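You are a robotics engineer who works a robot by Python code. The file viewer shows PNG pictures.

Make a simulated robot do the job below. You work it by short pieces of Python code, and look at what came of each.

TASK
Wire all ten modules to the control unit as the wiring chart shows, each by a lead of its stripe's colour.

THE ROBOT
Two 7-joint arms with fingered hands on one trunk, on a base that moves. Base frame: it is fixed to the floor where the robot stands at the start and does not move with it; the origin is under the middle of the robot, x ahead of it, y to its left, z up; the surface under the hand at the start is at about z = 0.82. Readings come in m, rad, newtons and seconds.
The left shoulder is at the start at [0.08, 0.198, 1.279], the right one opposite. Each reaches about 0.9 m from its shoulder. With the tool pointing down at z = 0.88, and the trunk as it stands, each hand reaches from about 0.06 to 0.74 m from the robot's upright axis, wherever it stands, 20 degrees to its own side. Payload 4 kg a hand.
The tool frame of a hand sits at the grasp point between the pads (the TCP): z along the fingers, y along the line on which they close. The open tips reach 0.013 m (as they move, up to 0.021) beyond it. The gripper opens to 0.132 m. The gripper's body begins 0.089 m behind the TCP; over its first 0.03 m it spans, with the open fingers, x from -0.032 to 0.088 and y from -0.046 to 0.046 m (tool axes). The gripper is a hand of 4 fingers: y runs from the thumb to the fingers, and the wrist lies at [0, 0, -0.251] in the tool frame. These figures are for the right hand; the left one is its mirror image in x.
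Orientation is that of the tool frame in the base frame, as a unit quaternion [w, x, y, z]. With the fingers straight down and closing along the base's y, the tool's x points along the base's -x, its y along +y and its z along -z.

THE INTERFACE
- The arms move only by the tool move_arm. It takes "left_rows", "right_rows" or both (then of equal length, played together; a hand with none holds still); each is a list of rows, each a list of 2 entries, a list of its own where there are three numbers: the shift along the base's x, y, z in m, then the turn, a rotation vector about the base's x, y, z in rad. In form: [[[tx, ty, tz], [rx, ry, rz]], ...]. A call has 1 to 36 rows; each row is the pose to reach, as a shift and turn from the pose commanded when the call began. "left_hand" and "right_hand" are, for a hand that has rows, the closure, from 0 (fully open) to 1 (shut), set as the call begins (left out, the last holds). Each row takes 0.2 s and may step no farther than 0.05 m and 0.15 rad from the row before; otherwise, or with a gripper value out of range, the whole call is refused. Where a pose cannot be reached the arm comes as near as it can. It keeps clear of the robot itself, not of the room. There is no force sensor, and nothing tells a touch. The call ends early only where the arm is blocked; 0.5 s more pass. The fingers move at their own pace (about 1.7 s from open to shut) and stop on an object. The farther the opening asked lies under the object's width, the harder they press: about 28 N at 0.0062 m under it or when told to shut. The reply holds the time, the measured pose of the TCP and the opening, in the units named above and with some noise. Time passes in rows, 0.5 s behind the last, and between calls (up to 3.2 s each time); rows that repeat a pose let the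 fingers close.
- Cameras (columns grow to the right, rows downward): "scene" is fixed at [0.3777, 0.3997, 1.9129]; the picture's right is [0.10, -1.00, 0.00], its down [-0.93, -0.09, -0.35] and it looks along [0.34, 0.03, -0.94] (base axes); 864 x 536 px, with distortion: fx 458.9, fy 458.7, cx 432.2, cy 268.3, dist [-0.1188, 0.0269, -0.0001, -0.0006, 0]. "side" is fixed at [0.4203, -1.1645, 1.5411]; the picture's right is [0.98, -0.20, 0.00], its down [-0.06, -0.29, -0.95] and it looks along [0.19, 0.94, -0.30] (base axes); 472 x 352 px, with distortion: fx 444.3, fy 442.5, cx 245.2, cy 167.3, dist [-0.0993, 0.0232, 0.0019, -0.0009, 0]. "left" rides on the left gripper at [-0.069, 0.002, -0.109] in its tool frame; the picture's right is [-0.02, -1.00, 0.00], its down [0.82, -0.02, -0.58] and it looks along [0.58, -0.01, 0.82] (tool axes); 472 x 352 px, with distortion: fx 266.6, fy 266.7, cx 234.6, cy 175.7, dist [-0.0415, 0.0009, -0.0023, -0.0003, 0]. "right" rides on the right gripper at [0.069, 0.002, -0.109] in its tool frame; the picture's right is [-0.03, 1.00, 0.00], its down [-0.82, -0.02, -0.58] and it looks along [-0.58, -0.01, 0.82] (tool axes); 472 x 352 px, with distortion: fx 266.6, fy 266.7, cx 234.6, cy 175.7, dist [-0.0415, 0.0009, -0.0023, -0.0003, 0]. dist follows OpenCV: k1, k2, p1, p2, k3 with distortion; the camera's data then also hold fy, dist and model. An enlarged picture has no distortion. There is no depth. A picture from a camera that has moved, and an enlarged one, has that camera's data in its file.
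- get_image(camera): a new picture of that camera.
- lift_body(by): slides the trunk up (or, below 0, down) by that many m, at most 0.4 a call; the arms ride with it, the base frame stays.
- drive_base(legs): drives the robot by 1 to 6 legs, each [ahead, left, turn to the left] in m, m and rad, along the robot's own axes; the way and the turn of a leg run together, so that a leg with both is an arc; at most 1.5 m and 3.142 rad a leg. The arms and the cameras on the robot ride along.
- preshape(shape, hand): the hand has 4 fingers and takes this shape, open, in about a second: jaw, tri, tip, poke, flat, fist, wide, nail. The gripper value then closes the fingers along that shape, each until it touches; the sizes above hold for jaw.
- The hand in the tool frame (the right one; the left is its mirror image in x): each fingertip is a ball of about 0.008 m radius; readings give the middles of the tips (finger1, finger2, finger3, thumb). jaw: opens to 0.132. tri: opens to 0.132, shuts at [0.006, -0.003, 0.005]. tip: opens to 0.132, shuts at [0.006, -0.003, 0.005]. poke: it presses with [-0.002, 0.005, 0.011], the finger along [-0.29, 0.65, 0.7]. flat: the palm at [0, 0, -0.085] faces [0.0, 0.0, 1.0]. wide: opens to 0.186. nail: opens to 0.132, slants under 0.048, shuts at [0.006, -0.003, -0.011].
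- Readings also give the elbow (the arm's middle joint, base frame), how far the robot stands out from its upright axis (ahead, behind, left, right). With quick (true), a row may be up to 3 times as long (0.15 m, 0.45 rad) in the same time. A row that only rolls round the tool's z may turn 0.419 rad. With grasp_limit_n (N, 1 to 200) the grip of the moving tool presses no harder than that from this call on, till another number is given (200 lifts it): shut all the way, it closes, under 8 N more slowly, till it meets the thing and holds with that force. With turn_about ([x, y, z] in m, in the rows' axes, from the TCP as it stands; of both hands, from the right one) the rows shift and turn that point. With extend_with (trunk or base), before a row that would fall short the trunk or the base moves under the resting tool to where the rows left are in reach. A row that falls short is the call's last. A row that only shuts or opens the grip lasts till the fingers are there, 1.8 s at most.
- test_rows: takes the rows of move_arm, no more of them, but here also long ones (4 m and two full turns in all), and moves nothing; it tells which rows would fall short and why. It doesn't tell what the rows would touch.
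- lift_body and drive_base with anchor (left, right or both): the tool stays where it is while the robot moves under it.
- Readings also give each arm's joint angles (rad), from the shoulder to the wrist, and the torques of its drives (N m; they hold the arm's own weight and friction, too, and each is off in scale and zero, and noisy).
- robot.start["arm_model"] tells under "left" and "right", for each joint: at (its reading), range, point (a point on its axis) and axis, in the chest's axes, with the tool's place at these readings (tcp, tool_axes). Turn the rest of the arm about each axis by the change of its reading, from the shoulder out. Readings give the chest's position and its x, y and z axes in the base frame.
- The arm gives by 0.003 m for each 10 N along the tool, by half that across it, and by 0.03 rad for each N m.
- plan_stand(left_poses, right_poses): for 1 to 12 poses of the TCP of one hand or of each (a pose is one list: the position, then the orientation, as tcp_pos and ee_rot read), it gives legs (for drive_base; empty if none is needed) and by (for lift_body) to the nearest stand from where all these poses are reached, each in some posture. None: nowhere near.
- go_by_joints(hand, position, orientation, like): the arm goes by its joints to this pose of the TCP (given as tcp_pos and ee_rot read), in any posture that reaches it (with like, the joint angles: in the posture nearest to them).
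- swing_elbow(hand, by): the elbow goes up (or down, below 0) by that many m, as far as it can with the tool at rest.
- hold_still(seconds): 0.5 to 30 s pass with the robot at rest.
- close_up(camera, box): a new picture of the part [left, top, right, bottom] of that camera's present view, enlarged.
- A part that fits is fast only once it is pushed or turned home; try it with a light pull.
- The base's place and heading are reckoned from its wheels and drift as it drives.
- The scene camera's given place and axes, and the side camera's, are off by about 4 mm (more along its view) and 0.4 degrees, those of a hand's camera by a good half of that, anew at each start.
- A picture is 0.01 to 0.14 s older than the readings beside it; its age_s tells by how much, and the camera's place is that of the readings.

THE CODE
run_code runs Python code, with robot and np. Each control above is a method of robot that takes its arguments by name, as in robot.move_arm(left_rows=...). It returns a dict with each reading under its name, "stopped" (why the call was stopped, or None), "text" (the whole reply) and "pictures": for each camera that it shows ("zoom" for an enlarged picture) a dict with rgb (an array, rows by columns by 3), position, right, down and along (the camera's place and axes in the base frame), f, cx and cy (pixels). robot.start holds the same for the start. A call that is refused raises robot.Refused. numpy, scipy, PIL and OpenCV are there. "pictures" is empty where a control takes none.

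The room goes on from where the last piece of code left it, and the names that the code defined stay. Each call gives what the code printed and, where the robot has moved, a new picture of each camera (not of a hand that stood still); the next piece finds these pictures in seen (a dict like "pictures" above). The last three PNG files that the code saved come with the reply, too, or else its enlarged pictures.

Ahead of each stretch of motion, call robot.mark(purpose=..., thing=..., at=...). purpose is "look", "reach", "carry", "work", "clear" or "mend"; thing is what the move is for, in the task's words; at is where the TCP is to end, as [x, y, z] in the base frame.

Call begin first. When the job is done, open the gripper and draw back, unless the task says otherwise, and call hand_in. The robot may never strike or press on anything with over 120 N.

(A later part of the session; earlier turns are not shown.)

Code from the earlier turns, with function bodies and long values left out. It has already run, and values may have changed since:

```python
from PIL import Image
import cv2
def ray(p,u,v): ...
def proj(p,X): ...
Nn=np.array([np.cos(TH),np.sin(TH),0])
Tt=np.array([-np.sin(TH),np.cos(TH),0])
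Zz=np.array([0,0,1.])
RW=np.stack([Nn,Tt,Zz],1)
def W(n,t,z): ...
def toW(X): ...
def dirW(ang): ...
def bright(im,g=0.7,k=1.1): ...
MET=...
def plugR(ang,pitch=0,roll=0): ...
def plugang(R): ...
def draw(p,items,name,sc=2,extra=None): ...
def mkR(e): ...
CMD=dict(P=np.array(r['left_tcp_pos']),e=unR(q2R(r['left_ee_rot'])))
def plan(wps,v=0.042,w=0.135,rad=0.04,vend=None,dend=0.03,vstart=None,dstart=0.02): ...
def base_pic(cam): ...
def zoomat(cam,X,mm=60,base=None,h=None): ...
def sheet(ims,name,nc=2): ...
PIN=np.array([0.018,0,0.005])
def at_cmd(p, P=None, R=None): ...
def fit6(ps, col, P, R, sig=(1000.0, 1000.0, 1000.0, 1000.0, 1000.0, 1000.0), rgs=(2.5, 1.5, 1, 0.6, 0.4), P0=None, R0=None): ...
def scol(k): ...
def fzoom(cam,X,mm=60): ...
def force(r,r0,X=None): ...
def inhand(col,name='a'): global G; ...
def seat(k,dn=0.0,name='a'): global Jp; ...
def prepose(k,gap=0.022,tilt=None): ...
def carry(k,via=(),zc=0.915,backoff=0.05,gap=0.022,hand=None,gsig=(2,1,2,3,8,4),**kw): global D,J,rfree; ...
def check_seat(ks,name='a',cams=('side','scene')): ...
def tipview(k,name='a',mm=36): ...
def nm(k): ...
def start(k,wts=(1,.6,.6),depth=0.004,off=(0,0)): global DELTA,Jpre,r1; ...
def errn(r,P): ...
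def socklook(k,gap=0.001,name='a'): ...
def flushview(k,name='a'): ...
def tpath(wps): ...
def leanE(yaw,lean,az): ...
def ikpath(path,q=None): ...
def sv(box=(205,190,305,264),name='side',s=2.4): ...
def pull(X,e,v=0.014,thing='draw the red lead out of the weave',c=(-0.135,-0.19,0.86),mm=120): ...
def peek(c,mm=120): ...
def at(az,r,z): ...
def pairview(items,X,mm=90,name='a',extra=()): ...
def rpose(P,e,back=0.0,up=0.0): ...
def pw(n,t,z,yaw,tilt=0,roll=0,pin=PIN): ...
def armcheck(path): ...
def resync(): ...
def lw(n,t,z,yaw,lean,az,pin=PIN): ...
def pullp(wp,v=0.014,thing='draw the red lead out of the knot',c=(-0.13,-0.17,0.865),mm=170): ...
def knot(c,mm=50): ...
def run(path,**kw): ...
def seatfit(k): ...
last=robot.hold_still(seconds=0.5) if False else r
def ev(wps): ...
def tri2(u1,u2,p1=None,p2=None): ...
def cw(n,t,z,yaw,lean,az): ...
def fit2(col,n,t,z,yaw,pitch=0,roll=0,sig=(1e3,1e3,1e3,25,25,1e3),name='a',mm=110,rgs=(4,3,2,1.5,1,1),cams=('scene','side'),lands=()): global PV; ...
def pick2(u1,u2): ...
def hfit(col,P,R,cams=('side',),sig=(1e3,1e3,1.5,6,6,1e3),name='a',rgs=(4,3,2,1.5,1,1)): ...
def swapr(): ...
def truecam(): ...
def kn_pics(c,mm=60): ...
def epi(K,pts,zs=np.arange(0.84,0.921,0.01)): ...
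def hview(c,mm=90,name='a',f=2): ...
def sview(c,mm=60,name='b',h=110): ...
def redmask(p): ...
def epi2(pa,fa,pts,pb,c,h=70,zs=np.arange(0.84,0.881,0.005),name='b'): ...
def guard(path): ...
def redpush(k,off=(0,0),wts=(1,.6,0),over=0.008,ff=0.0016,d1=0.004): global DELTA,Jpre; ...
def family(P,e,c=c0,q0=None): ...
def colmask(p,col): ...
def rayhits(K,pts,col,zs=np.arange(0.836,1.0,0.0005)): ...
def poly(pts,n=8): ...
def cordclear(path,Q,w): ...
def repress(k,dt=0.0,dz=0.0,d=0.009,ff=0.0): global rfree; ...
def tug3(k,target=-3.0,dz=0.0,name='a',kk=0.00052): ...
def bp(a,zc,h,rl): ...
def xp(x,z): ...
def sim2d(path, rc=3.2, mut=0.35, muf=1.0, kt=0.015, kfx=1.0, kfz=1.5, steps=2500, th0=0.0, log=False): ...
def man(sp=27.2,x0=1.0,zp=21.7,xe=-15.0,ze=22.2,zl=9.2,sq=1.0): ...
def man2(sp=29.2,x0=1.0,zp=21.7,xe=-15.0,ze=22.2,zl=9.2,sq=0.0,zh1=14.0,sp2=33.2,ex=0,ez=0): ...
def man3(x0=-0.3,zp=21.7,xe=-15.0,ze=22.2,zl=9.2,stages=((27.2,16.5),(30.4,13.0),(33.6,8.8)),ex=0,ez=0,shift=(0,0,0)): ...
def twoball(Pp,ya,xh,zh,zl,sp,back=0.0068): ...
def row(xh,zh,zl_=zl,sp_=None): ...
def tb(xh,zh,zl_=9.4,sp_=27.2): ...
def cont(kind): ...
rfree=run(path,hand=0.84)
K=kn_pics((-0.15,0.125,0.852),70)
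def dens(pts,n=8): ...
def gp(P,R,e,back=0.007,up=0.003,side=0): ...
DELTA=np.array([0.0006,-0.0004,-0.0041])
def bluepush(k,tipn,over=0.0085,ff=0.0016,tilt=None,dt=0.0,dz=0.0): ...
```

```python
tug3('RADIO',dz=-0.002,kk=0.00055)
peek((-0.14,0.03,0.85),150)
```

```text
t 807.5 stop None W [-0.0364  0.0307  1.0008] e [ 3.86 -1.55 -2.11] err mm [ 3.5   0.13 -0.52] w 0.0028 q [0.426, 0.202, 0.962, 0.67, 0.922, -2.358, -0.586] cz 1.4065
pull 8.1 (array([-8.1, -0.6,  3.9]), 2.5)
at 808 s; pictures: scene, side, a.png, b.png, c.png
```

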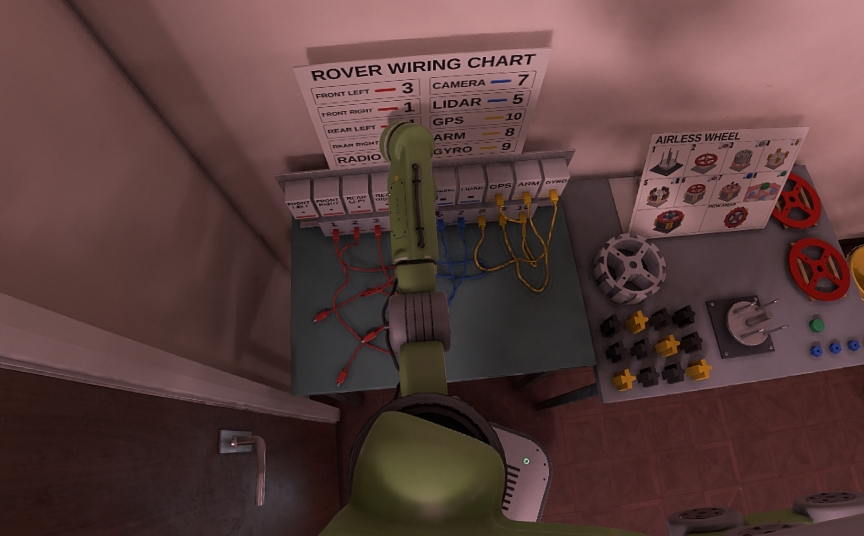

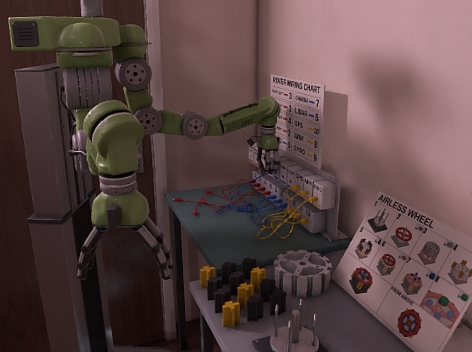

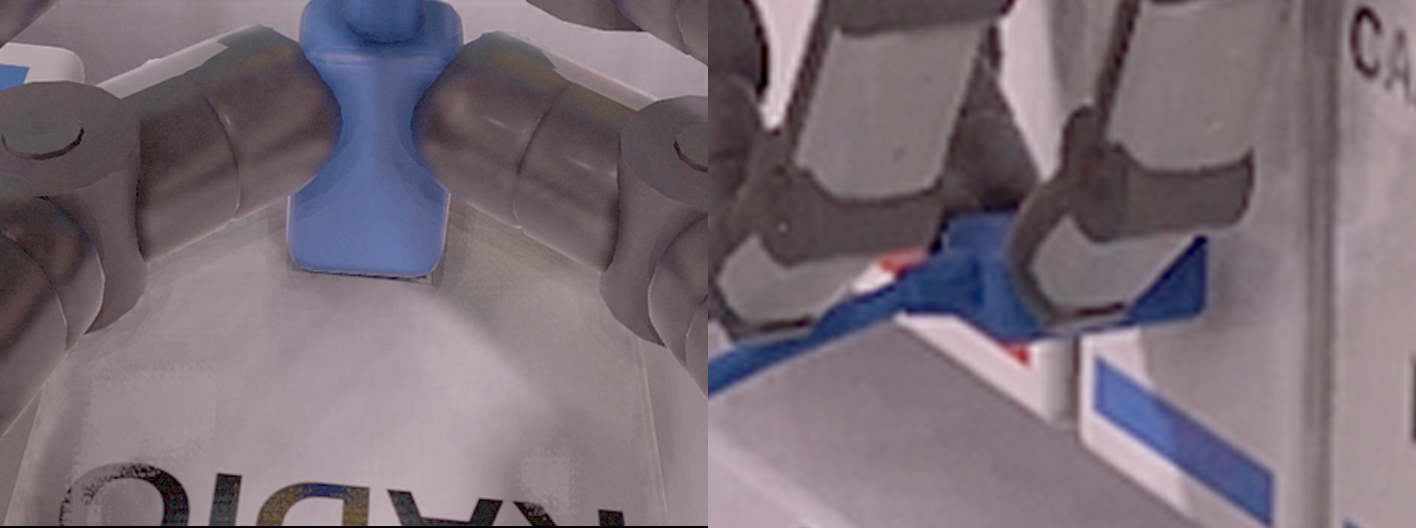

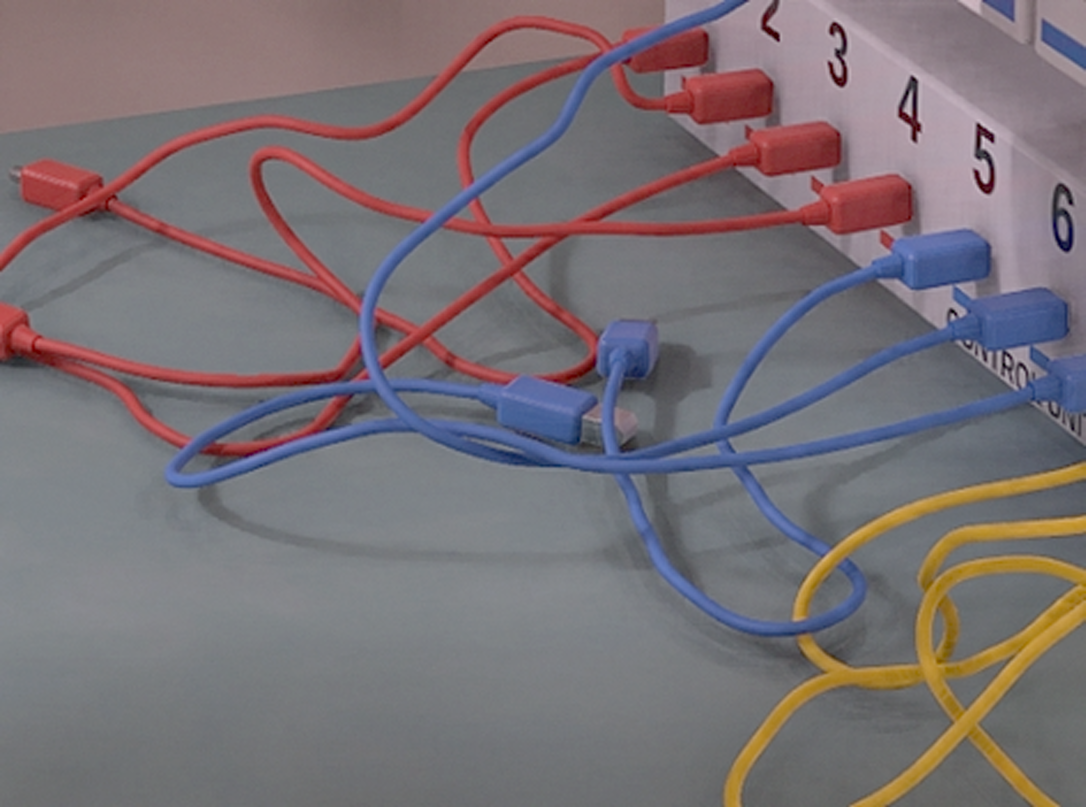

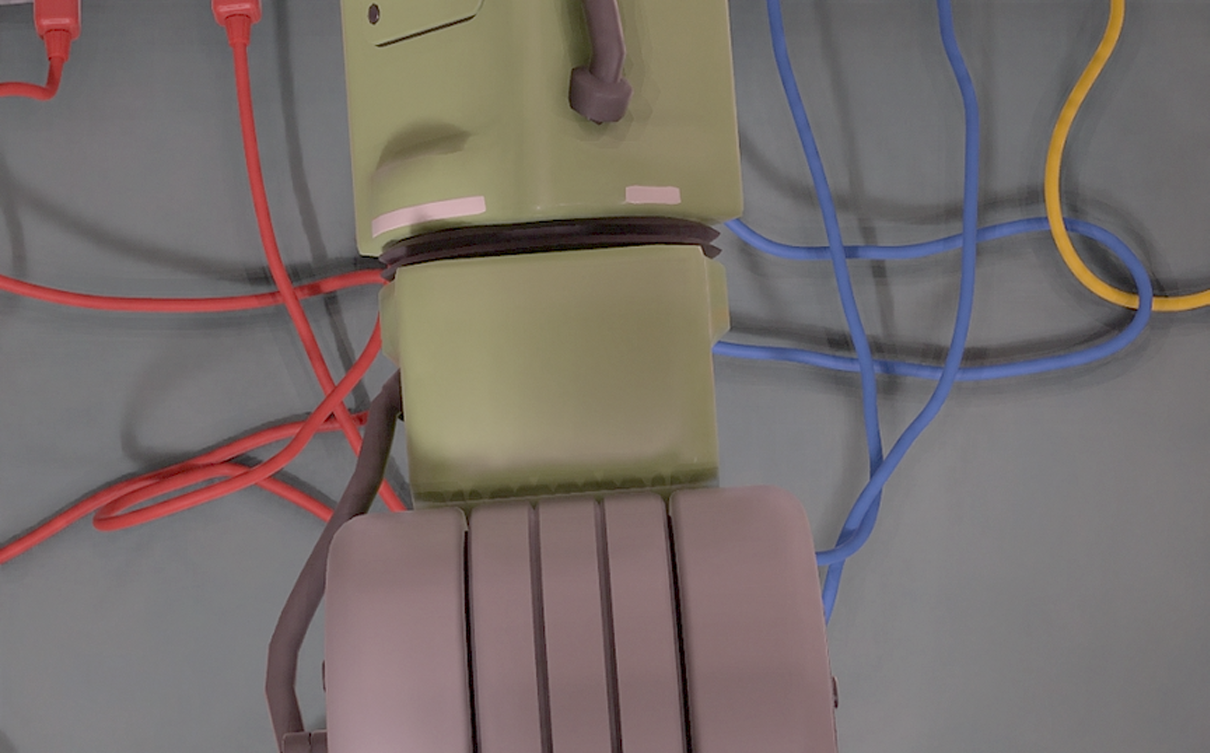

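```python
def hits(pa,pb,pts,col,ds=np.arange(0.05,1.3,0.0005),zr=(0.834,1.01)):
    m=colmask(pb,col);out=[]
    for u in pts:
        o,d=ray(pa,*u);X=o+ds[:,None]*d/np.linalg.norm(d);X=X[(X[:,2]>zr[0])&(X[:,2]<zr[1])];uu=np.round(proj(pb,X)).astype(int)
        ok=(uu[:,0]>=0)&(uu[:,0]<m.shape[1])&(uu[:,1]>=0)&(uu[:,1]<m.shape[0]);h=np.zeros(len(X),bool);h[ok]=m[uu[ok,1],uu[ok,0]]
        ed=np.flatnonzero(np.diff(np.r_[0,h,0]));c=[toW(X[(a+b-1)//2]).round(3).tolist()+[int(b-a)] for a,b in zip(ed[::2],ed[1::2])];print(u,c);out.append(c)
    return out
b=at_cmd(base_pic('left'),CMD['P']+RW@DELTA,mkR(CMD['e']))
hz=at_cmd(zoomat('left',W(-0.11,0.03,0.90),170,b),CMD['P']+RW@DELTA,mkR(CMD['e']))
Image.fromarray(cv2.resize(bright(hz['rgb'],.6),None,fx=2,fy=2,interpolation=cv2.INTER_CUBIC)).save('a.png')
sz=fzoom('side',W(-0.13,0.02,0.90),200)
Image.fromarray(cv2.resize(bright(sz['rgb'],.6),None,fx=2,fy=2,interpolation=cv2.INTER_CUBIC)).save('b.png')
P=W(-0.131,0.041,0.844);ps=fzoom('side',P,70)
PB3,RB3,inf=fit6([K['scene'],ps],'b',P,plugR(-48,-8,0),sig=(1e3,1e3,1e3,25,25,1e3),rgs=(4,3,2,1.5,1,1));print(toW(PB3),plugang(RB3),inf)
sheet([cv2.resize(draw(p,[('b',PB3,RB3)],None,1.5),(708,528)) for p in (K['scene'],ps)],'c')
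```

```text
[-0.1343  0.0441  0.8447] [-48.2819  -4.0192  -1.0744] {'med': 0.19, 'n': 147, 'sd': [0.12, 0.09, 0.2, 1.61, 1.05, 0.51]}
at 808 s; pictures: a.png, b.png, c.png
```

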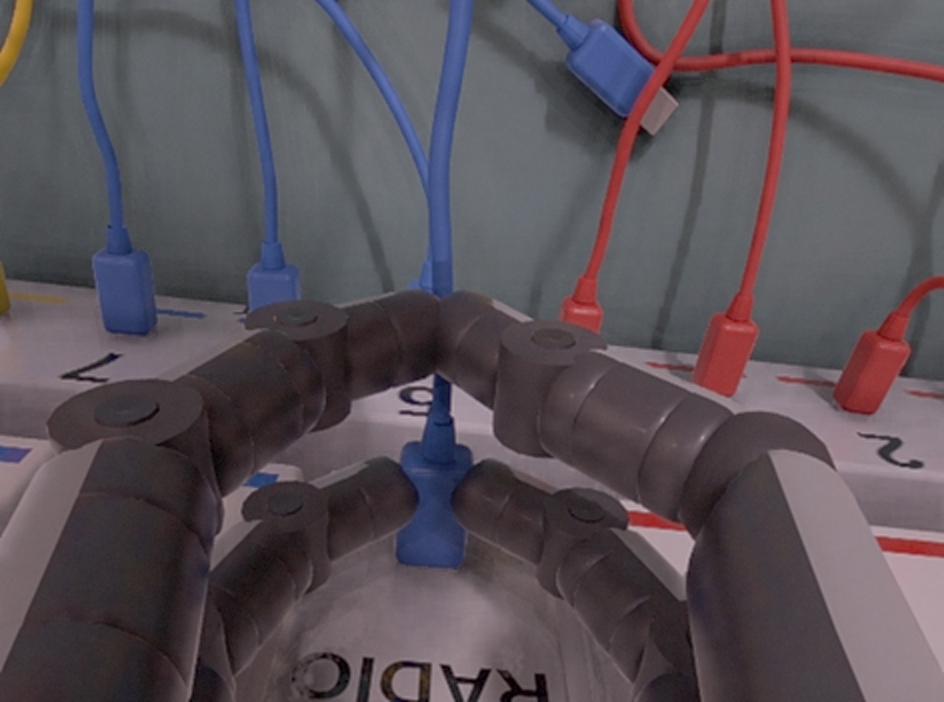

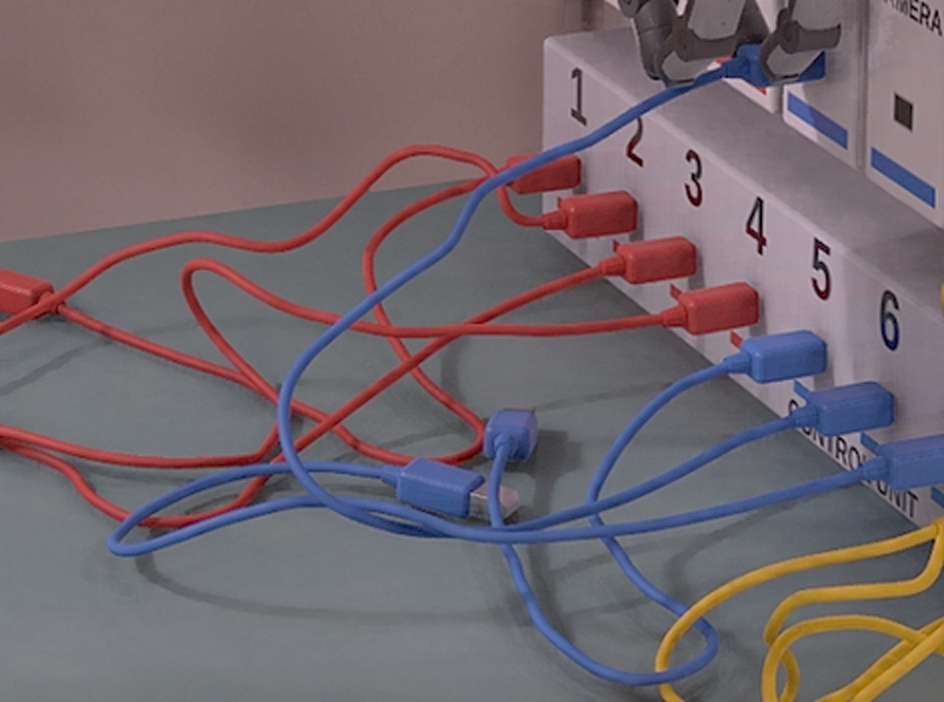

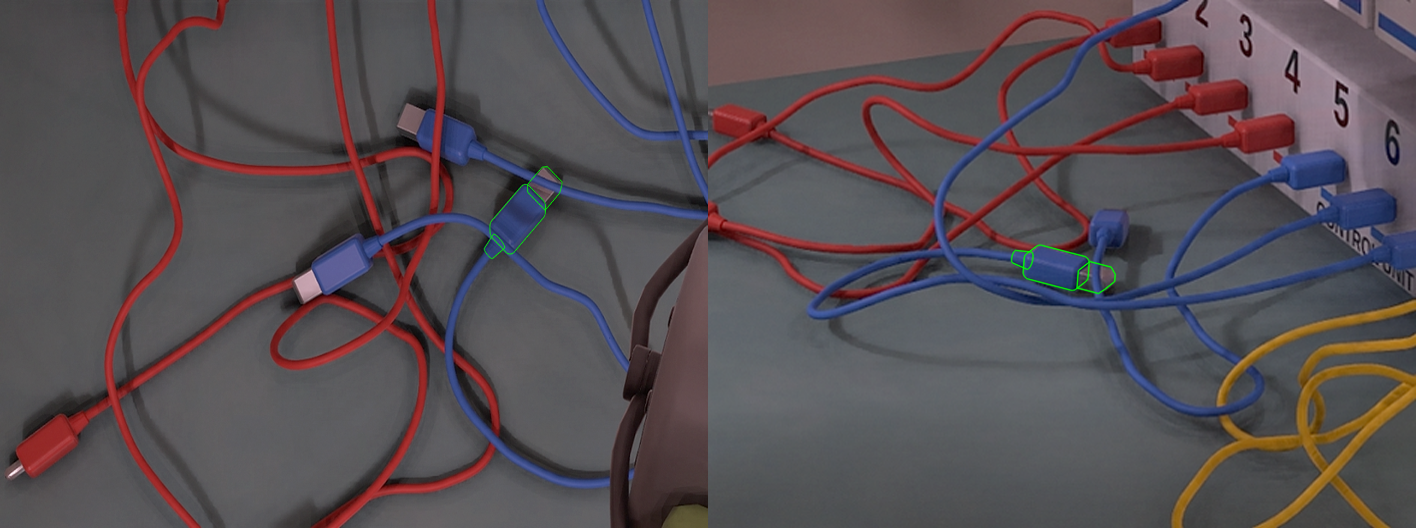

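```python
sc=fzoom('scene',W(-0.14,0.03,0.85),150)
pts=[(np.array(u)+0.5)/1.4-0.5 for u in [(378,335),(340,398),(305,440),(260,473),(200,497),(140,516),(99,520),(130,492),(180,472),(225,462),(280,488),(325,513)]]
_=hits(sc,sz,[tuple(np.round(p,1)) for p in pts],'r')
print()
pts=[(np.array(u)+0.5)/1.4-0.5 for u in [(782,60),(810,180),(845,290),(868,380),(877,460),(858,525),(835,590)]]
_=hits(sc,sz,[tuple(np.round(p,1)) for p in pts],'b')
print()
_=hits(hz,sz,[(220,120),(222,70),(227,30),(230,4)],'b')
for u in [(640,108),(560,150),(490,185),(455,240),(380,295),(310,355),(283,420),(300,475),(340,505)]:
    o,d=ray(sz,u[0]/2,u[1]/2);print(u,[toW(o+d*((t_-toW(o)[1])/(d@Tt))).round(3).tolist() for t_ in (0.03,0.0,-0.03)])
```

```text
(np.float64(269.9), np.float64(239.1)) [[-0.15, 0.093, 0.933, 10], [-0.14, 0.094, 0.906, 27], [-0.135, 0.095, 0.894, 1], [-0.135, 0.095, 0.892, 1], [-0.134, 0.095, 0.89, 3], [-0.129, 0.096, 0.877, 49]]
(np.float64(242.7), np.float64(284.1)) [[-0.161, 0.106, 0.917, 9], [-0.15, 0.107, 0.886, 11], [-0.139, 0.11, 0.853, 9], [-0.132, 0.111, 0.834, 1]]
(np.float64(217.7), np.float64(314.1)) [[-0.171, 0.116, 0.913, 8], [-0.163, 0.118, 0.889, 12], [-0.147, 0.121, 0.842, 17]]
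(np.float64(185.6), np.float64(337.7)) [[-0.179, 0.129, 0.911, 10], [-0.174, 0.13, 0.898, 1], [-0.173, 0.131, 0.894, 13], [-0.172, 0.131, 0.891, 1]]
(np.float64(142.7), np.float64(354.9)) [[-0.183, 0.146, 0.908, 11], [-0.179, 0.147, 0.897, 13], [-0.164, 0.152, 0.851, 26]]
(np.float64(99.9), np.float64(368.4)) [[-0.185, 0.163, 0.902, 10], [-0.181, 0.165, 0.89, 9], [-0.172, 0.168, 0.864, 26], [-0.167, 0.17, 0.846, 13]]
(np.float64(70.6), np.float64(371.3)) [[-0.183, 0.175, 0.898, 9], [-0.175, 0.179, 0.873, 54], [-0.166, 0.183, 0.842, 11]]
(np.float64(92.7), np.float64(351.3)) [[-0.177, 0.166, 0.901, 11], [-0.173, 0.167, 0.889, 12], [-0.159, 0.173, 0.845, 32]]
(np.float64(128.4), np.float64(337.0)) [[-0.174, 0.152, 0.904, 10], [-0.169, 0.153, 0.889, 14], [-0.167, 0.154, 0.884, 1], [-0.153, 0.159, 0.84, 14]]
(np.float64(160.6), np.float64(329.9)) [[-0.173, 0.139, 0.908, 10], [-0.167, 0.141, 0.888, 16], [-0.15, 0.146, 0.837, 5]]
(np.float64(199.9), np.float64(348.4)) [[-0.185, 0.123, 0.918, 1], [-0.184, 0.124, 0.915, 10], [-0.18, 0.125, 0.901, 15], [-0.164, 0.129, 0.853, 19]]
(np.float64(232.0), np.float64(366.3)) [[-0.195, 0.111, 0.922, 10], [-0.191, 0.112, 0.911, 12], [-0.177, 0.115, 0.866, 23], [-0.176, 0.116, 0.86, 1], [-0.169, 0.117, 0.839, 14]]

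(np.float64(558.4), np.float64(42.7)) [[-0.104, -0.021, 0.989, 8], [-0.066, -0.027, 0.902, 11], [-0.055, -0.028, 0.877, 11], [-0.045, -0.03, 0.854, 13]]
(np.float64(578.4), np.float64(128.4)) [[-0.135, -0.025, 0.981, 6], [-0.098, -0.032, 0.887, 11], [-0.09, -0.033, 0.868, 11], [-0.085, -0.034, 0.854, 11]]
(np.float64(603.4), np.float64(207.0)) [[-0.161, -0.032, 0.965, 13], [-0.136, -0.037, 0.897, 27], [-0.124, -0.04, 0.865, 11], [-0.122, -0.04, 0.858, 13]]
(np.float64(619.9), np.float64(271.3)) [[-0.183, -0.036, 0.954, 10], [-0.159, -0.042, 0.885, 18], [-0.153, -0.043, 0.864, 16]]
(np.float64(626.3), np.float64(328.4)) [[-0.201, -0.037, 0.942, 8], [-0.182, -0.042, 0.88, 54]]
(np.float64(612.7), np.float64(374.9)) [[-0.214, -0.031, 0.927, 15], [-0.204, -0.033, 0.893, 10], [-0.2, -0.034, 0.878, 19]]
(np.float64(596.3), np.float64(421.3)) [[-0.222, -0.025, 0.892, 10], [-0.218, -0.026, 0.879, 12]]

(220, 120) [[-0.071, 0.028, 0.976, 9], [-0.045, 0.028, 0.878, 11], [-0.038, 0.028, 0.849, 11]]
(222, 70) [[-0.087, 0.027, 0.969, 11], [-0.073, 0.026, 0.861, 14], [-0.07, 0.026, 0.839, 11]]
(227, 30) [[-0.1, 0.028, 0.966, 9], [-0.094, 0.027, 0.836, 6]]
(230, 4) [[-0.108, 0.028, 0.963, 8], [-0.109, 0.027, 0.866, 36], [-0.109, 0.027, 0.835, 3]]
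(640, 108) [[-0.067, 0.03, 0.977], [-0.08, -0.0, 0.988], [-0.094, -0.03, 0.999]]
(560, 150) [[-0.096, 0.03, 0.966], [-0.109, 0.0, 0.977], [-0.122, -0.03, 0.988]]
(490, 185) [[-0.122, 0.03, 0.957], [-0.134, -0.0, 0.968], [-0.147, -0.03, 0.98]]
(455, 240) [[-0.134, 0.03, 0.939], [-0.147, -0.0, 0.951], [-0.159, -0.03, 0.962]]
(380, 295) [[-0.161, 0.03, 0.923], [-0.173, -0.0, 0.935], [-0.185, -0.03, 0.947]]
(310, 355) [[-0.187, 0.03, 0.905], [-0.198, -0.0, 0.918], [-0.209, -0.03, 0.93]]
(283, 420) [[-0.196, 0.03, 0.884], [-0.208, -0.0, 0.897], [-0.219, -0.03, 0.909]]
(300, 475) [[-0.191, 0.03, 0.863], [-0.202, -0.0, 0.876], [-0.213, -0.03, 0.89]]
(340, 505) [[-0.176, 0.03, 0.85], [-0.188, -0.0, 0.863], [-0.199, -0.03, 0.877]]
at 808 s; pictures: 2461_zoom.png
```

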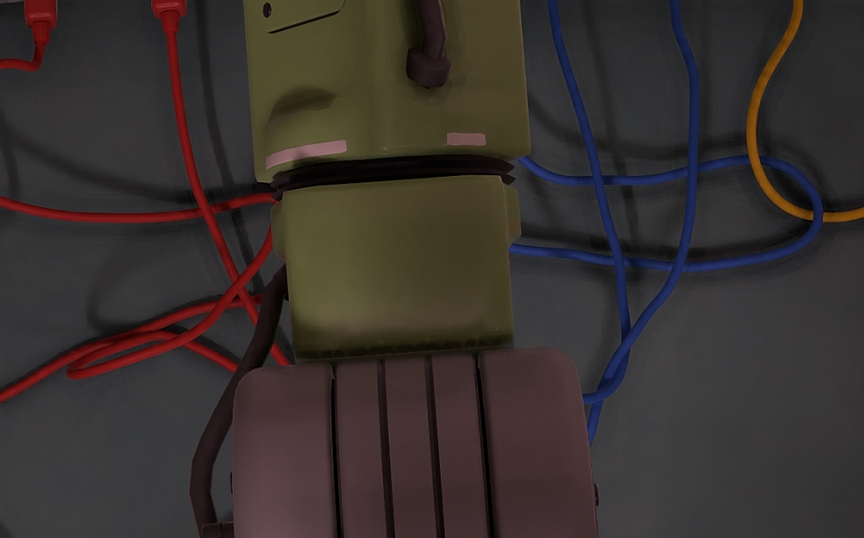

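```python
cB2=dens([(-0.04,0.031,0.985),(-0.071,0.028,0.976),(-0.10,0.028,0.966),(-0.122,0.028,0.957),(-0.137,0.022,0.942),(-0.167,0.012,0.93),(-0.198,0.0,0.918),(-0.213,-0.012,0.902),(-0.21,-0.022,0.886)])
cR3=dens([(-0.04,0.078,0.881),(-0.10,0.085,0.880),(-0.129,0.096,0.881),(-0.150,0.107,0.886),(-0.163,0.118,0.889),(-0.173,0.131,0.894),(-0.179,0.147,0.897),(-0.181,0.165,0.890),(-0.175,0.179,0.875)])
DELTA=np.array([0.0006,-0.0002,-0.0041])
for e in ([-48,0,0],[-48,-3,0],[-48,0,-6],[-48,0,6],[-40,0,0],[-56,0,0]):
    Pg,eg=gp(PB3,RB3,e,back=0.007,up=0.0025);p=np.r_[Pg,eg][None];print(e,cordclear(p,cB2,0.019),cordclear(p,cR3,0.019))
Pg,eg=gp(PB3,RB3,[-48,-2,-3],back=0.007,up=0.0025)
c=toW(CMD['P']);e0=CMD['e'].copy();bk=-dirW(-48)
wps=[(CMD['P']+0.003*Nn+0.016*Zz,e0),(W(c[0]-0.025,c[1]+0.025,c[2]+0.032),e0+[-5,0,0]),(Pg+0.05*bk+0.01*Tt+0.125*Zz,eg+[6,0,0]),(Pg+0.03*bk+0.06*Zz,eg),(Pg+0.004*bk+0.026*Zz,eg)]
path=np.r_[[np.r_[CMD['P']+0.003*Nn,e0]]*2,plan(wps,rad=0.04,vstart=0.012,dstart=0.012,vend=0.015)]
print(len(path),guard(path))
for p in path: print(np.round(np.r_[toW(p[:3]),p[3:]],3),cordclear(p,cB2,0.019)[0],cordclear(p,cR3,0.019)[0])
```

```text
[-48, 0, 0] (np.float64(-2.1), 0, [-0.163, 0.013, 0.932]) (np.float64(-7.5), 0, [-0.134, 0.099, 0.882])
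[-48, -3, 0] (np.float64(-6.0), 0, [-0.16, 0.015, 0.933]) (np.float64(-8.9), 0, [-0.132, 0.097, 0.882])
[-48, 0, -6] (np.float64(1.4), 0, [-0.152, 0.017, 0.936]) (np.float64(-11.4), 0, [-0.1, 0.085, 0.88])
[-48, 0, 6] (np.float64(-5.0), 0, [-0.171, 0.01, 0.929]) (np.float64(-11.8), 0, [-0.137, 0.1, 0.883])
[-40, 0, 0] (np.float64(-6.2), 0, [-0.16, 0.015, 0.933]) (np.float64(-9.6), 0, [-0.139, 0.102, 0.884])
[-56, 0, 0] (np.float64(2.2), 0, [-0.163, 0.013, 0.932]) (np.float64(-6.2), 0, [-0.125, 0.095, 0.881])
16 (np.float64(0.0466), 9, np.float64(-2.68), np.float64(-1.61), np.float64(-0.57))
[-0.037  0.031  1.001  3.638 -1.9   -2.085] 9.1 103.0
[-0.037  0.031  1.001  3.638 -1.9   -2.085] 9.1 103.0
[-0.039  0.031  1.003  3.638 -1.9   -2.085] 10.8 104.5
[-0.038  0.031  1.01   3.631 -1.9   -2.085] 14.8 111.1
[-0.052  0.044  1.026  1.025 -1.9   -2.085] 20.9 123.1
[-0.08   0.062  1.027 -6.402 -1.913 -2.2  ] 27.3 123.3
[ -0.102   0.073   1.017 -14.079  -1.931  -2.371] 30.2 114.4
[ -0.125   0.083   1.008 -21.757  -1.95   -2.544] 34.9 101.1
[ -0.148   0.093   0.998 -29.434  -1.969  -2.717] 42.2 85.4
[ -0.17    0.103   0.987 -37.112  -1.988  -2.888] 57.1 71.0
[ -0.179   0.1     0.957 -44.253  -2.     -2.998] 50.4 41.4
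[ -0.171   0.087   0.924 -47.099  -2.     -3.   ] 26.7 13.3
[ -0.164   0.077   0.903 -47.979  -2.     -3.   ] 11.6 -0.4
[ -0.158   0.071   0.892 -48.     -2.     -3.   ] 1.5 -6.9
[ -0.155   0.067   0.885 -48.     -2.     -3.   ] -2.3 -9.6
[ -0.154   0.066   0.883 -48.     -2.     -3.   ] -3.7 -10.2
at 808 s; pictures: none, as the robot has not moved
```

```python
robot.mark(purpose='clear',thing='the seated RADIO plug',at=path[4,:3].tolist())
robot.mark(purpose='reach',thing='blue plug of the lead in port 7',at=Pg.tolist())
r=run(path,hand=0.84)
Pc,Rc=hfit('b',PB3,RB3,sig=(1e3,1e3,1.0,6,6,8))
check_seat(['RADIO'],None)
```

```text
t 811.0 stop None W [-0.1533  0.0676  0.8831] e [-47.96  -2.14  -3.  ] err mm [ 0.43  1.72 -0.27] w 0.0211 q [0.49, -0.185, 0.796, 1.101, 0.796, -2.22, -1.655] cz 1.4093
[-0.1332  0.0446  0.8436] [-48.2  -4.3   0.6] {'med': 0.35, 'n': 183, 'sd': [0.07, 0.08, 0.13, 0.72, 0.51, 0.19]}
pinch in plug [-7.43 -0.97  3.47]
RADIO front gap mm -0.01 t,z [-0.5  0.1] [ 2.2 -1.4  0.1] 0.31 158 0.12
at 811 s; pictures: scene, left, side, a.png
```

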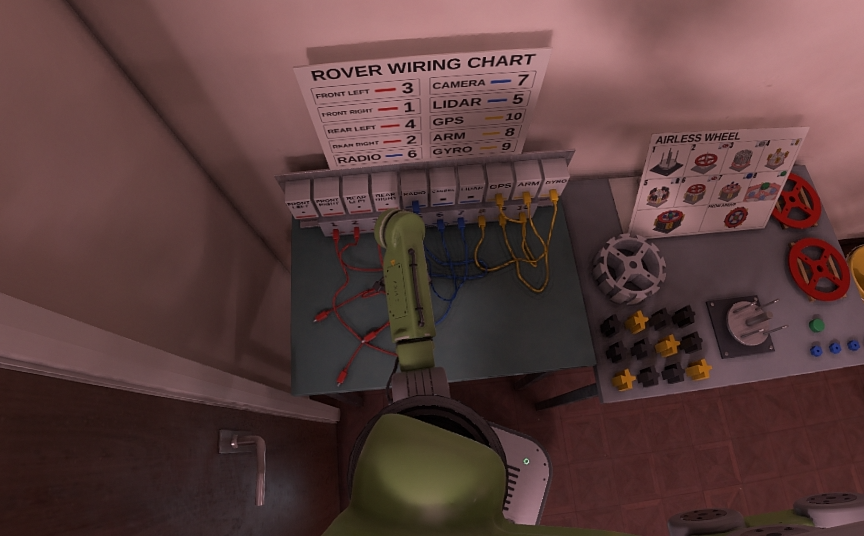

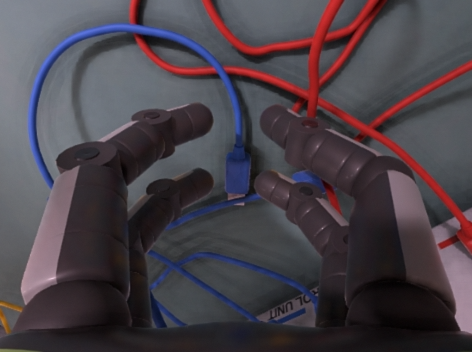

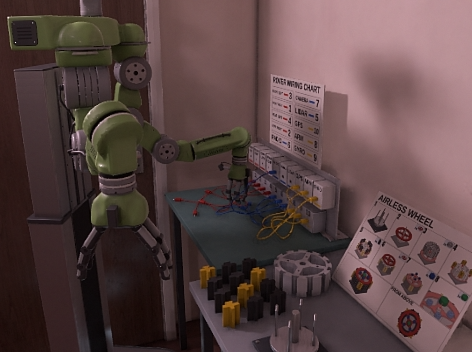

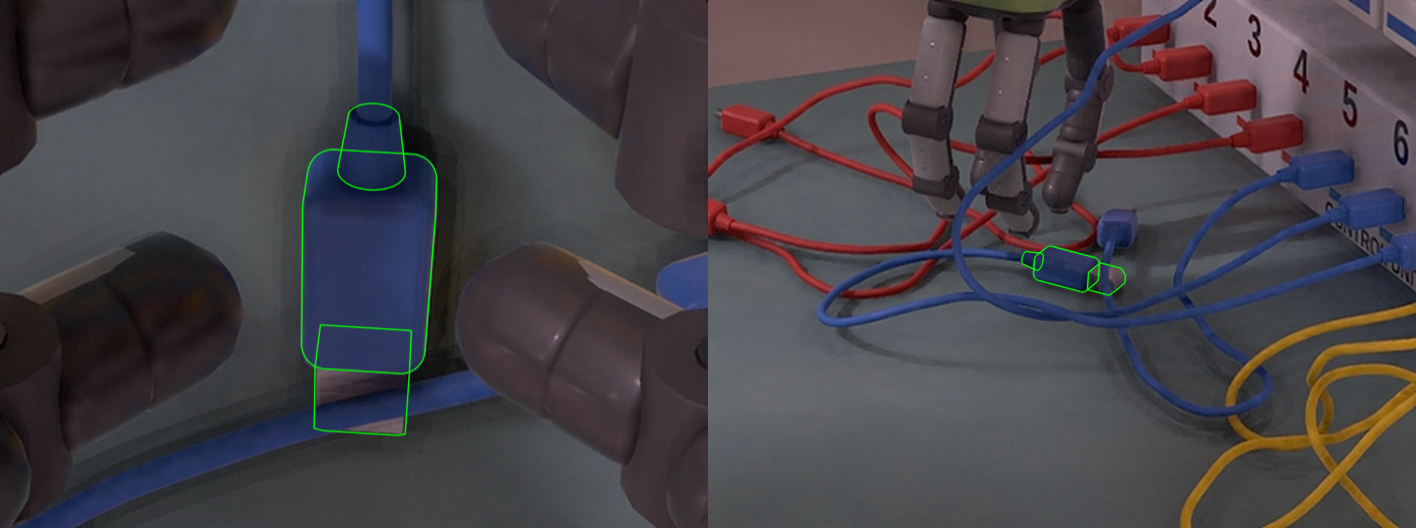

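```python
Ptrue=Pc+RW@DELTA
Pg,eg=gp(Ptrue,Rc,[-48.2,-2,-1],back=0.0072,up=0.0005)
print(toW(Pg))
path=plan([(Pg+0.012*Zz,eg),(Pg,eg)],v=0.009,rad=0.01,vend=0.005,dend=0.006)
r0=last
r=run(path,hand=0.845);print(force(r,r0,CMD['P']))
Pc,Rc=hfit('b',Ptrue,Rc,sig=(1e3,1e3,0.6,6,4,4),cams=())
sview((-0.14,0.05,0.87),100,'b',h=120)
```

```text
[-0.1504  0.0635  0.8544]
t 812.6 stop None W [-0.1493  0.0646  0.8546] e [-48.03  -2.03  -1.16] err mm [1.17 1.03 0.19] w 0.0207 q [0.471, -0.155, 0.707, 1.1, 0.695, -2.08, -1.724] cz 1.4094
(array([ 0.1,  0.2, -2. ]), 1.6)
[-0.1338  0.0451  0.8425] [-48.3  -4.9  -0.8] {'med': 0.33, 'n': 130, 'sd': [0.16, 0.19, 0.34, 0.75, 0.75, 0.18]}
pinch in plug [-6.59  0.1   1.59]
at 813 s; pictures: scene, left, side, a.png, b.png
```

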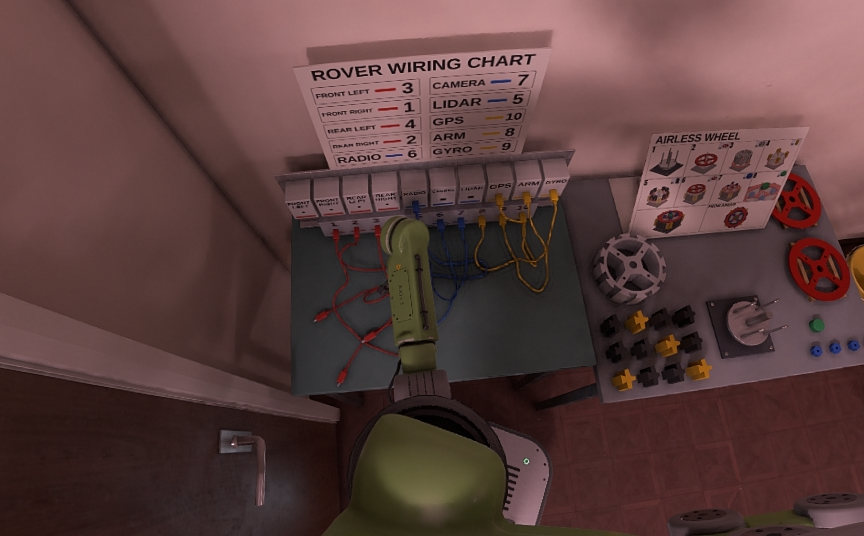

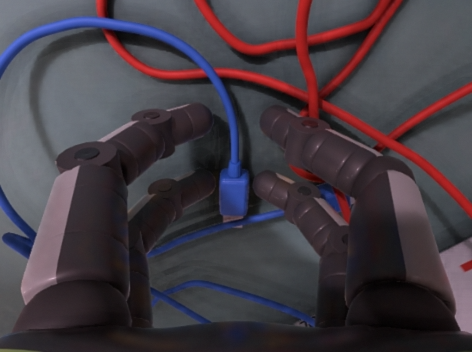

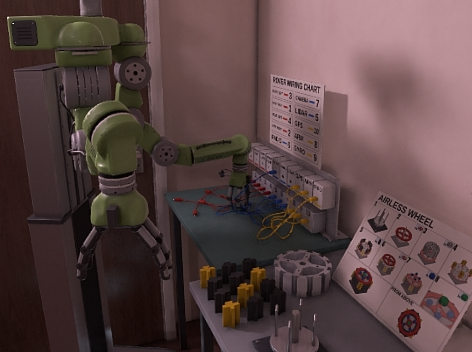

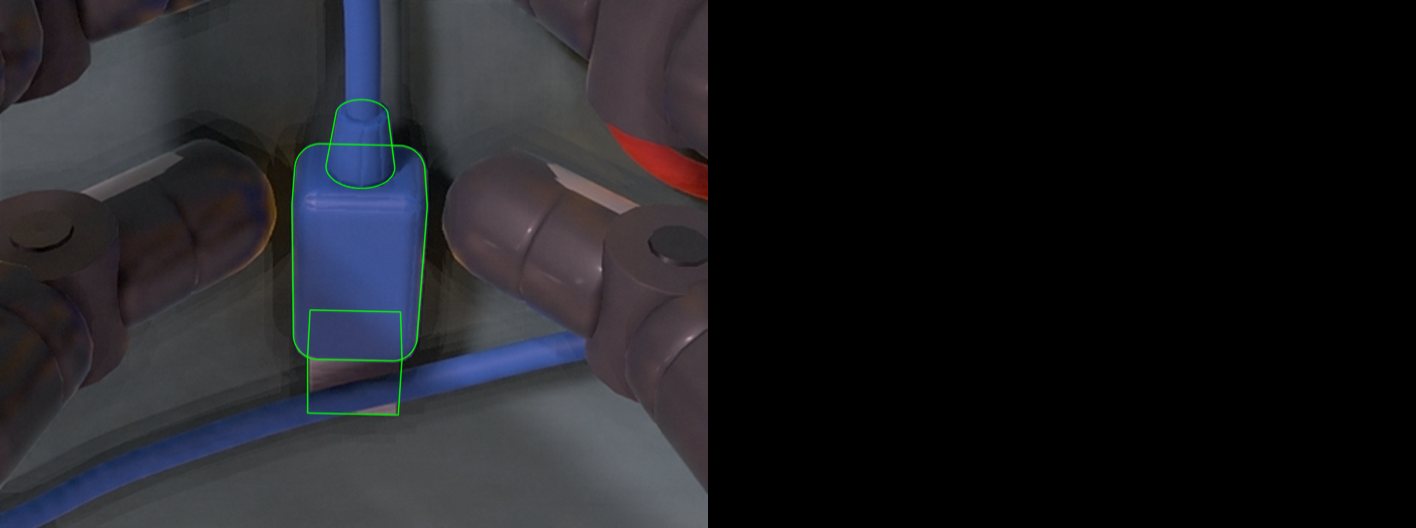

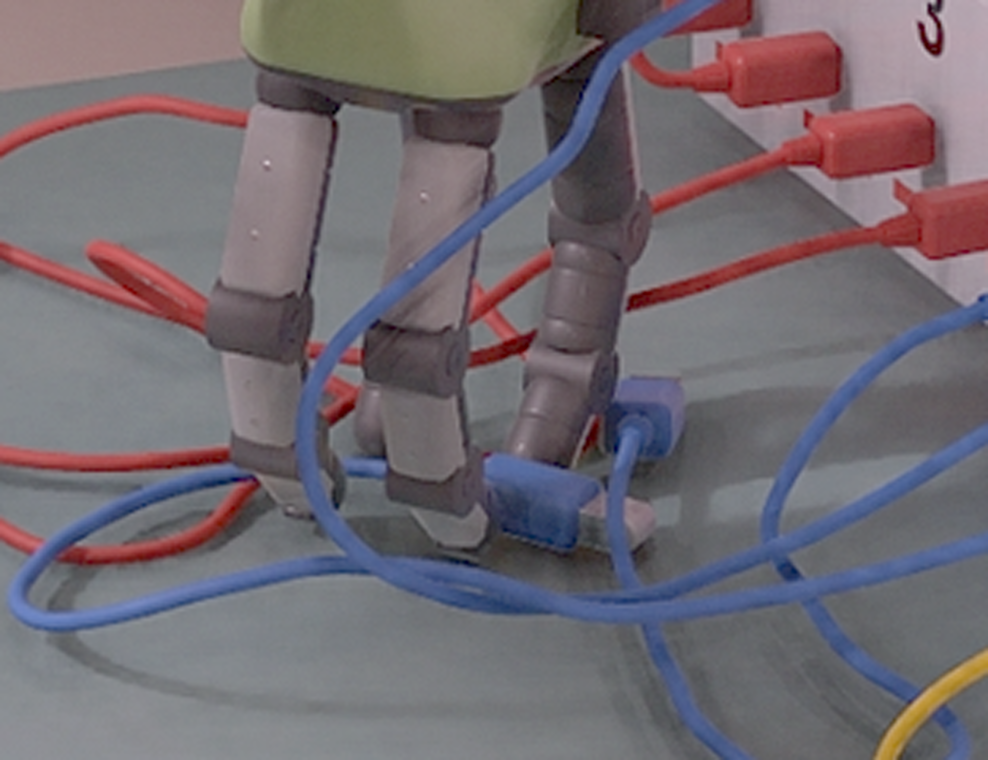

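```python
e=CMD['e'].copy();bk=-dirW(-48.2);Pd=CMD['P']+0.0008*bk
G=((mkR(e).T@(Pc-Pd))*[1,0,1]-[0,0,0.0005],mkR(e).T@plugR(e[0],-3,0))
robot.mark(purpose='carry',thing='blue plug of the lead in port 7',at=(Pd+0.03*bk+0.04*Zz).tolist())
rows=np.r_[np.tile(np.r_[Pd,e],(5,1)),[np.r_[Pd+a*bk+b_*Zz,e] for a,b_ in ((0.004,0.002),(0.012,0.005),(0.019,0.014),(0.023,0.028),(0.025,0.038))]]
print(guard(rows))
r=run(rows,hand=0.965);inhand('b')
sview((-0.16,0.05,0.88),100,'b',h=130)
```

```text
(np.float64(0.0653), 9, np.float64(-2.23), np.float64(-1.74), np.float64(-1.69))
t 815.9 stop None W [-0.1676  0.0857  0.8929] e [-48.03  -1.92  -1.12] err mm [0.04 2.89 0.49] w 0.0052 q [0.522, -0.271, 0.84, 1.183, 0.787, -2.239, -1.682] cz 1.4093
G [25.82 -0.19  9.42] ypr [-0.02 -5.68 -0.72] {'med': 0.25, 'n': 73, 'sd': [0.31, 0.35, 0.66, 0.85, 1.05, 0.18]} [[-0.0182, 0.0068, 0.003], [0.0181, 0.0127, 0.0062], [0.018, -0.0141, 0.006], [-0.0178, -0.0066, 0.004]]
at 816 s; pictures: scene, left, side, a.png, b.png
```

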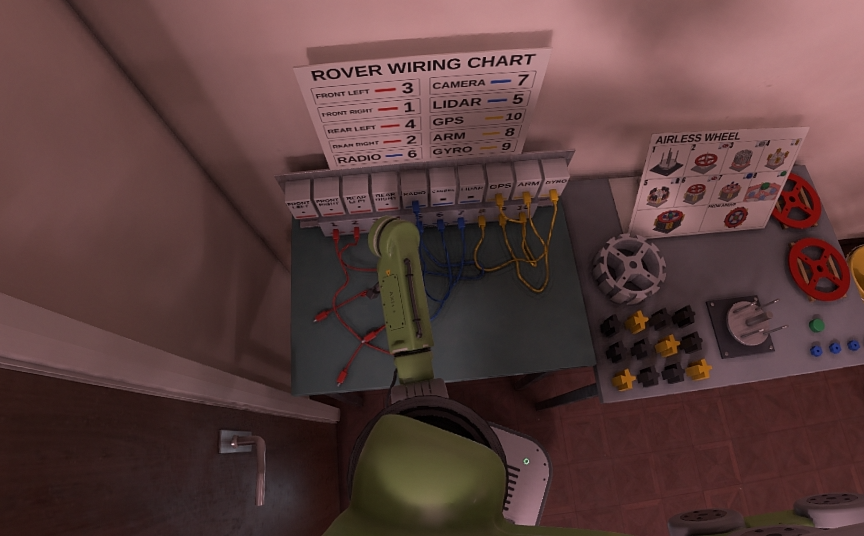

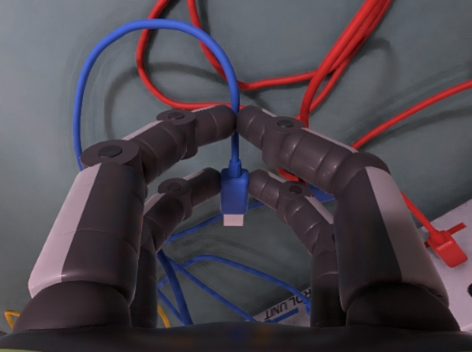

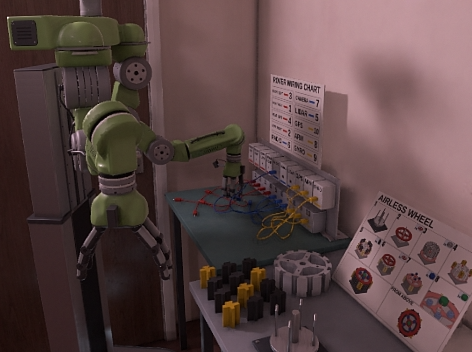

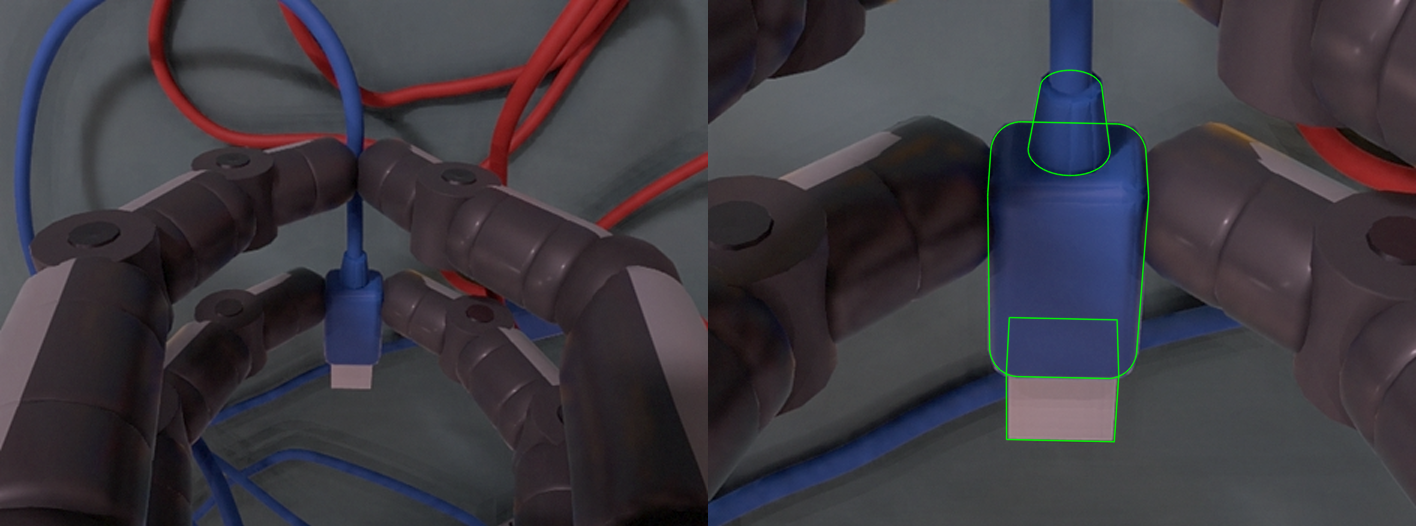

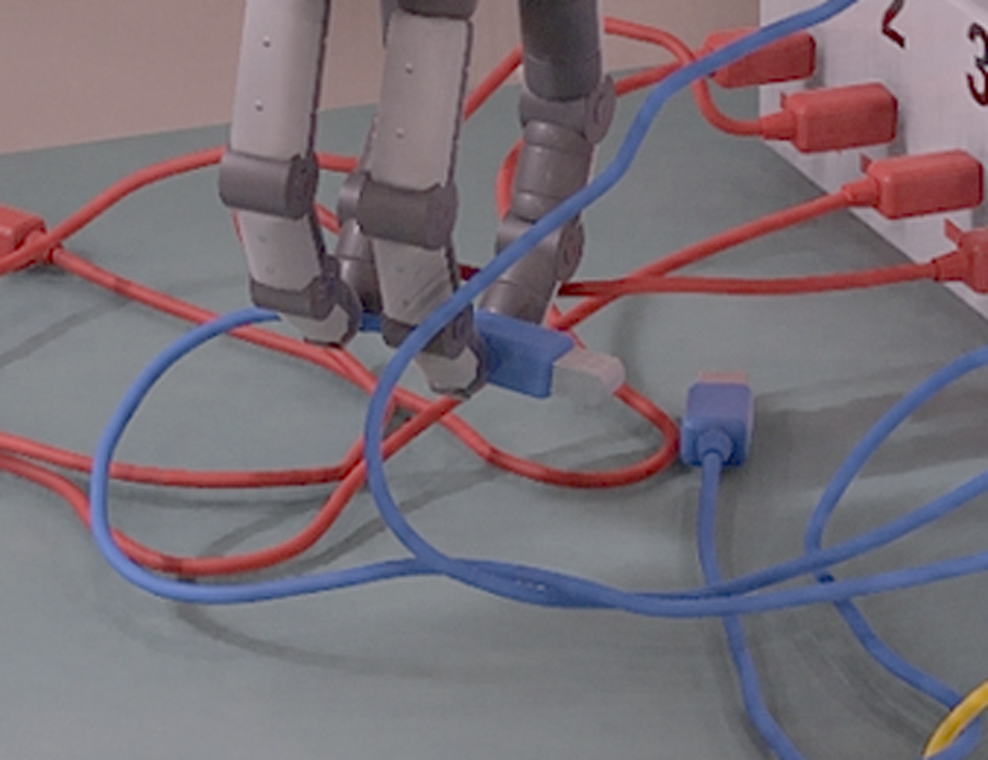

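```python
Pe,ee=prepose('CAMERA');c=toW(Pe);print(c,ee)
via=[(W(-0.172,0.078,0.985),np.array([-34,0,0.])),(W(-0.155,0.02,1.004),np.array([-14,2,0.]))]
path=plan(via+[(W(c[0]-0.04,c[1],c[2]+0.004),ee),(Pe,ee)],vend=0.012,rad=0.04);print(guard(path),cordclear(path,cB2,0.013))
for p in path:
    Rt=mkR(p[3:]);tip=p[:3]+RW@DELTA+Rt@(G[0]+G[1][:,0]*0.027);print(toW(tip).round(3),round(np.linalg.norm(cB2-tip,axis=1).min()*1e3))
```

```text
[-0.0762 -0.0319  0.998 ] [-0.047   3.6764 -0.2837]
(np.float64(0.0322), 3, np.float64(-2.51), np.float64(-1.65), np.float64(-0.53)) (np.float64(18.0), 0, [-0.171, 0.01, 0.929])
[-0.132  0.044  0.884] 62
[-0.13   0.045  0.909] 41
[-0.128  0.046  0.948] 21
[-0.121  0.038  0.973] 18
[-0.112  0.023  0.982] 20
[-0.1    0.007  0.988] 30
[-0.082 -0.012  0.99 ] 44
[-0.061 -0.028  0.99 ] 58
[-0.043 -0.032  0.988] 63
[-0.031 -0.032  0.987] 64
[-0.025 -0.032  0.986] 65
[-0.022 -0.032  0.986] 65
at 816 s; pictures: none, as the robot has not moved
```

```python
r0=last
carry('CAMERA',via=via,backoff=0.04,rad=0.04)
sview((-0.12,-0.02,0.92),200,'b',h=130)
```

```text
12 rows
t 818.9 stop None W [-0.0754 -0.0309  0.9962] e [-0.15  3.67 -0.13] err mm [ 0.74  0.97 -1.84] w 0.0054 q [0.265, -0.077, 1.152, 0.798, 0.812, -2.267, -0.569] cz 1.4093
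[[-0.0177, 0.0092, 0.0047], [0.0181, 0.0127, 0.0062], [0.0189, -0.0126, 0.0057], [-0.0177, -0.0104, 0.0042]]
tip-socket mm [-23.32  -0.56   2.82] sd [0.18 0.15 0.26] plug ypr [-0.92  2.12  0.4 ] sd(r,p,y) [0.81 0.51 0.17]
  delta [ 0.65 -0.03 -4.11] drot [ 0.15 -0.26  0.07] G [24.56  0.17  7.62] dG [-1.26  0.36 -1.79  0.24 -1.86 -0.96] bias [-0.37  0.08 -0.11] res [(75, 0.2), (26, 0.13), (26, 0.37), (2, 0.2)]
at 819 s; pictures: scene, left, side, a.png, b.png
```

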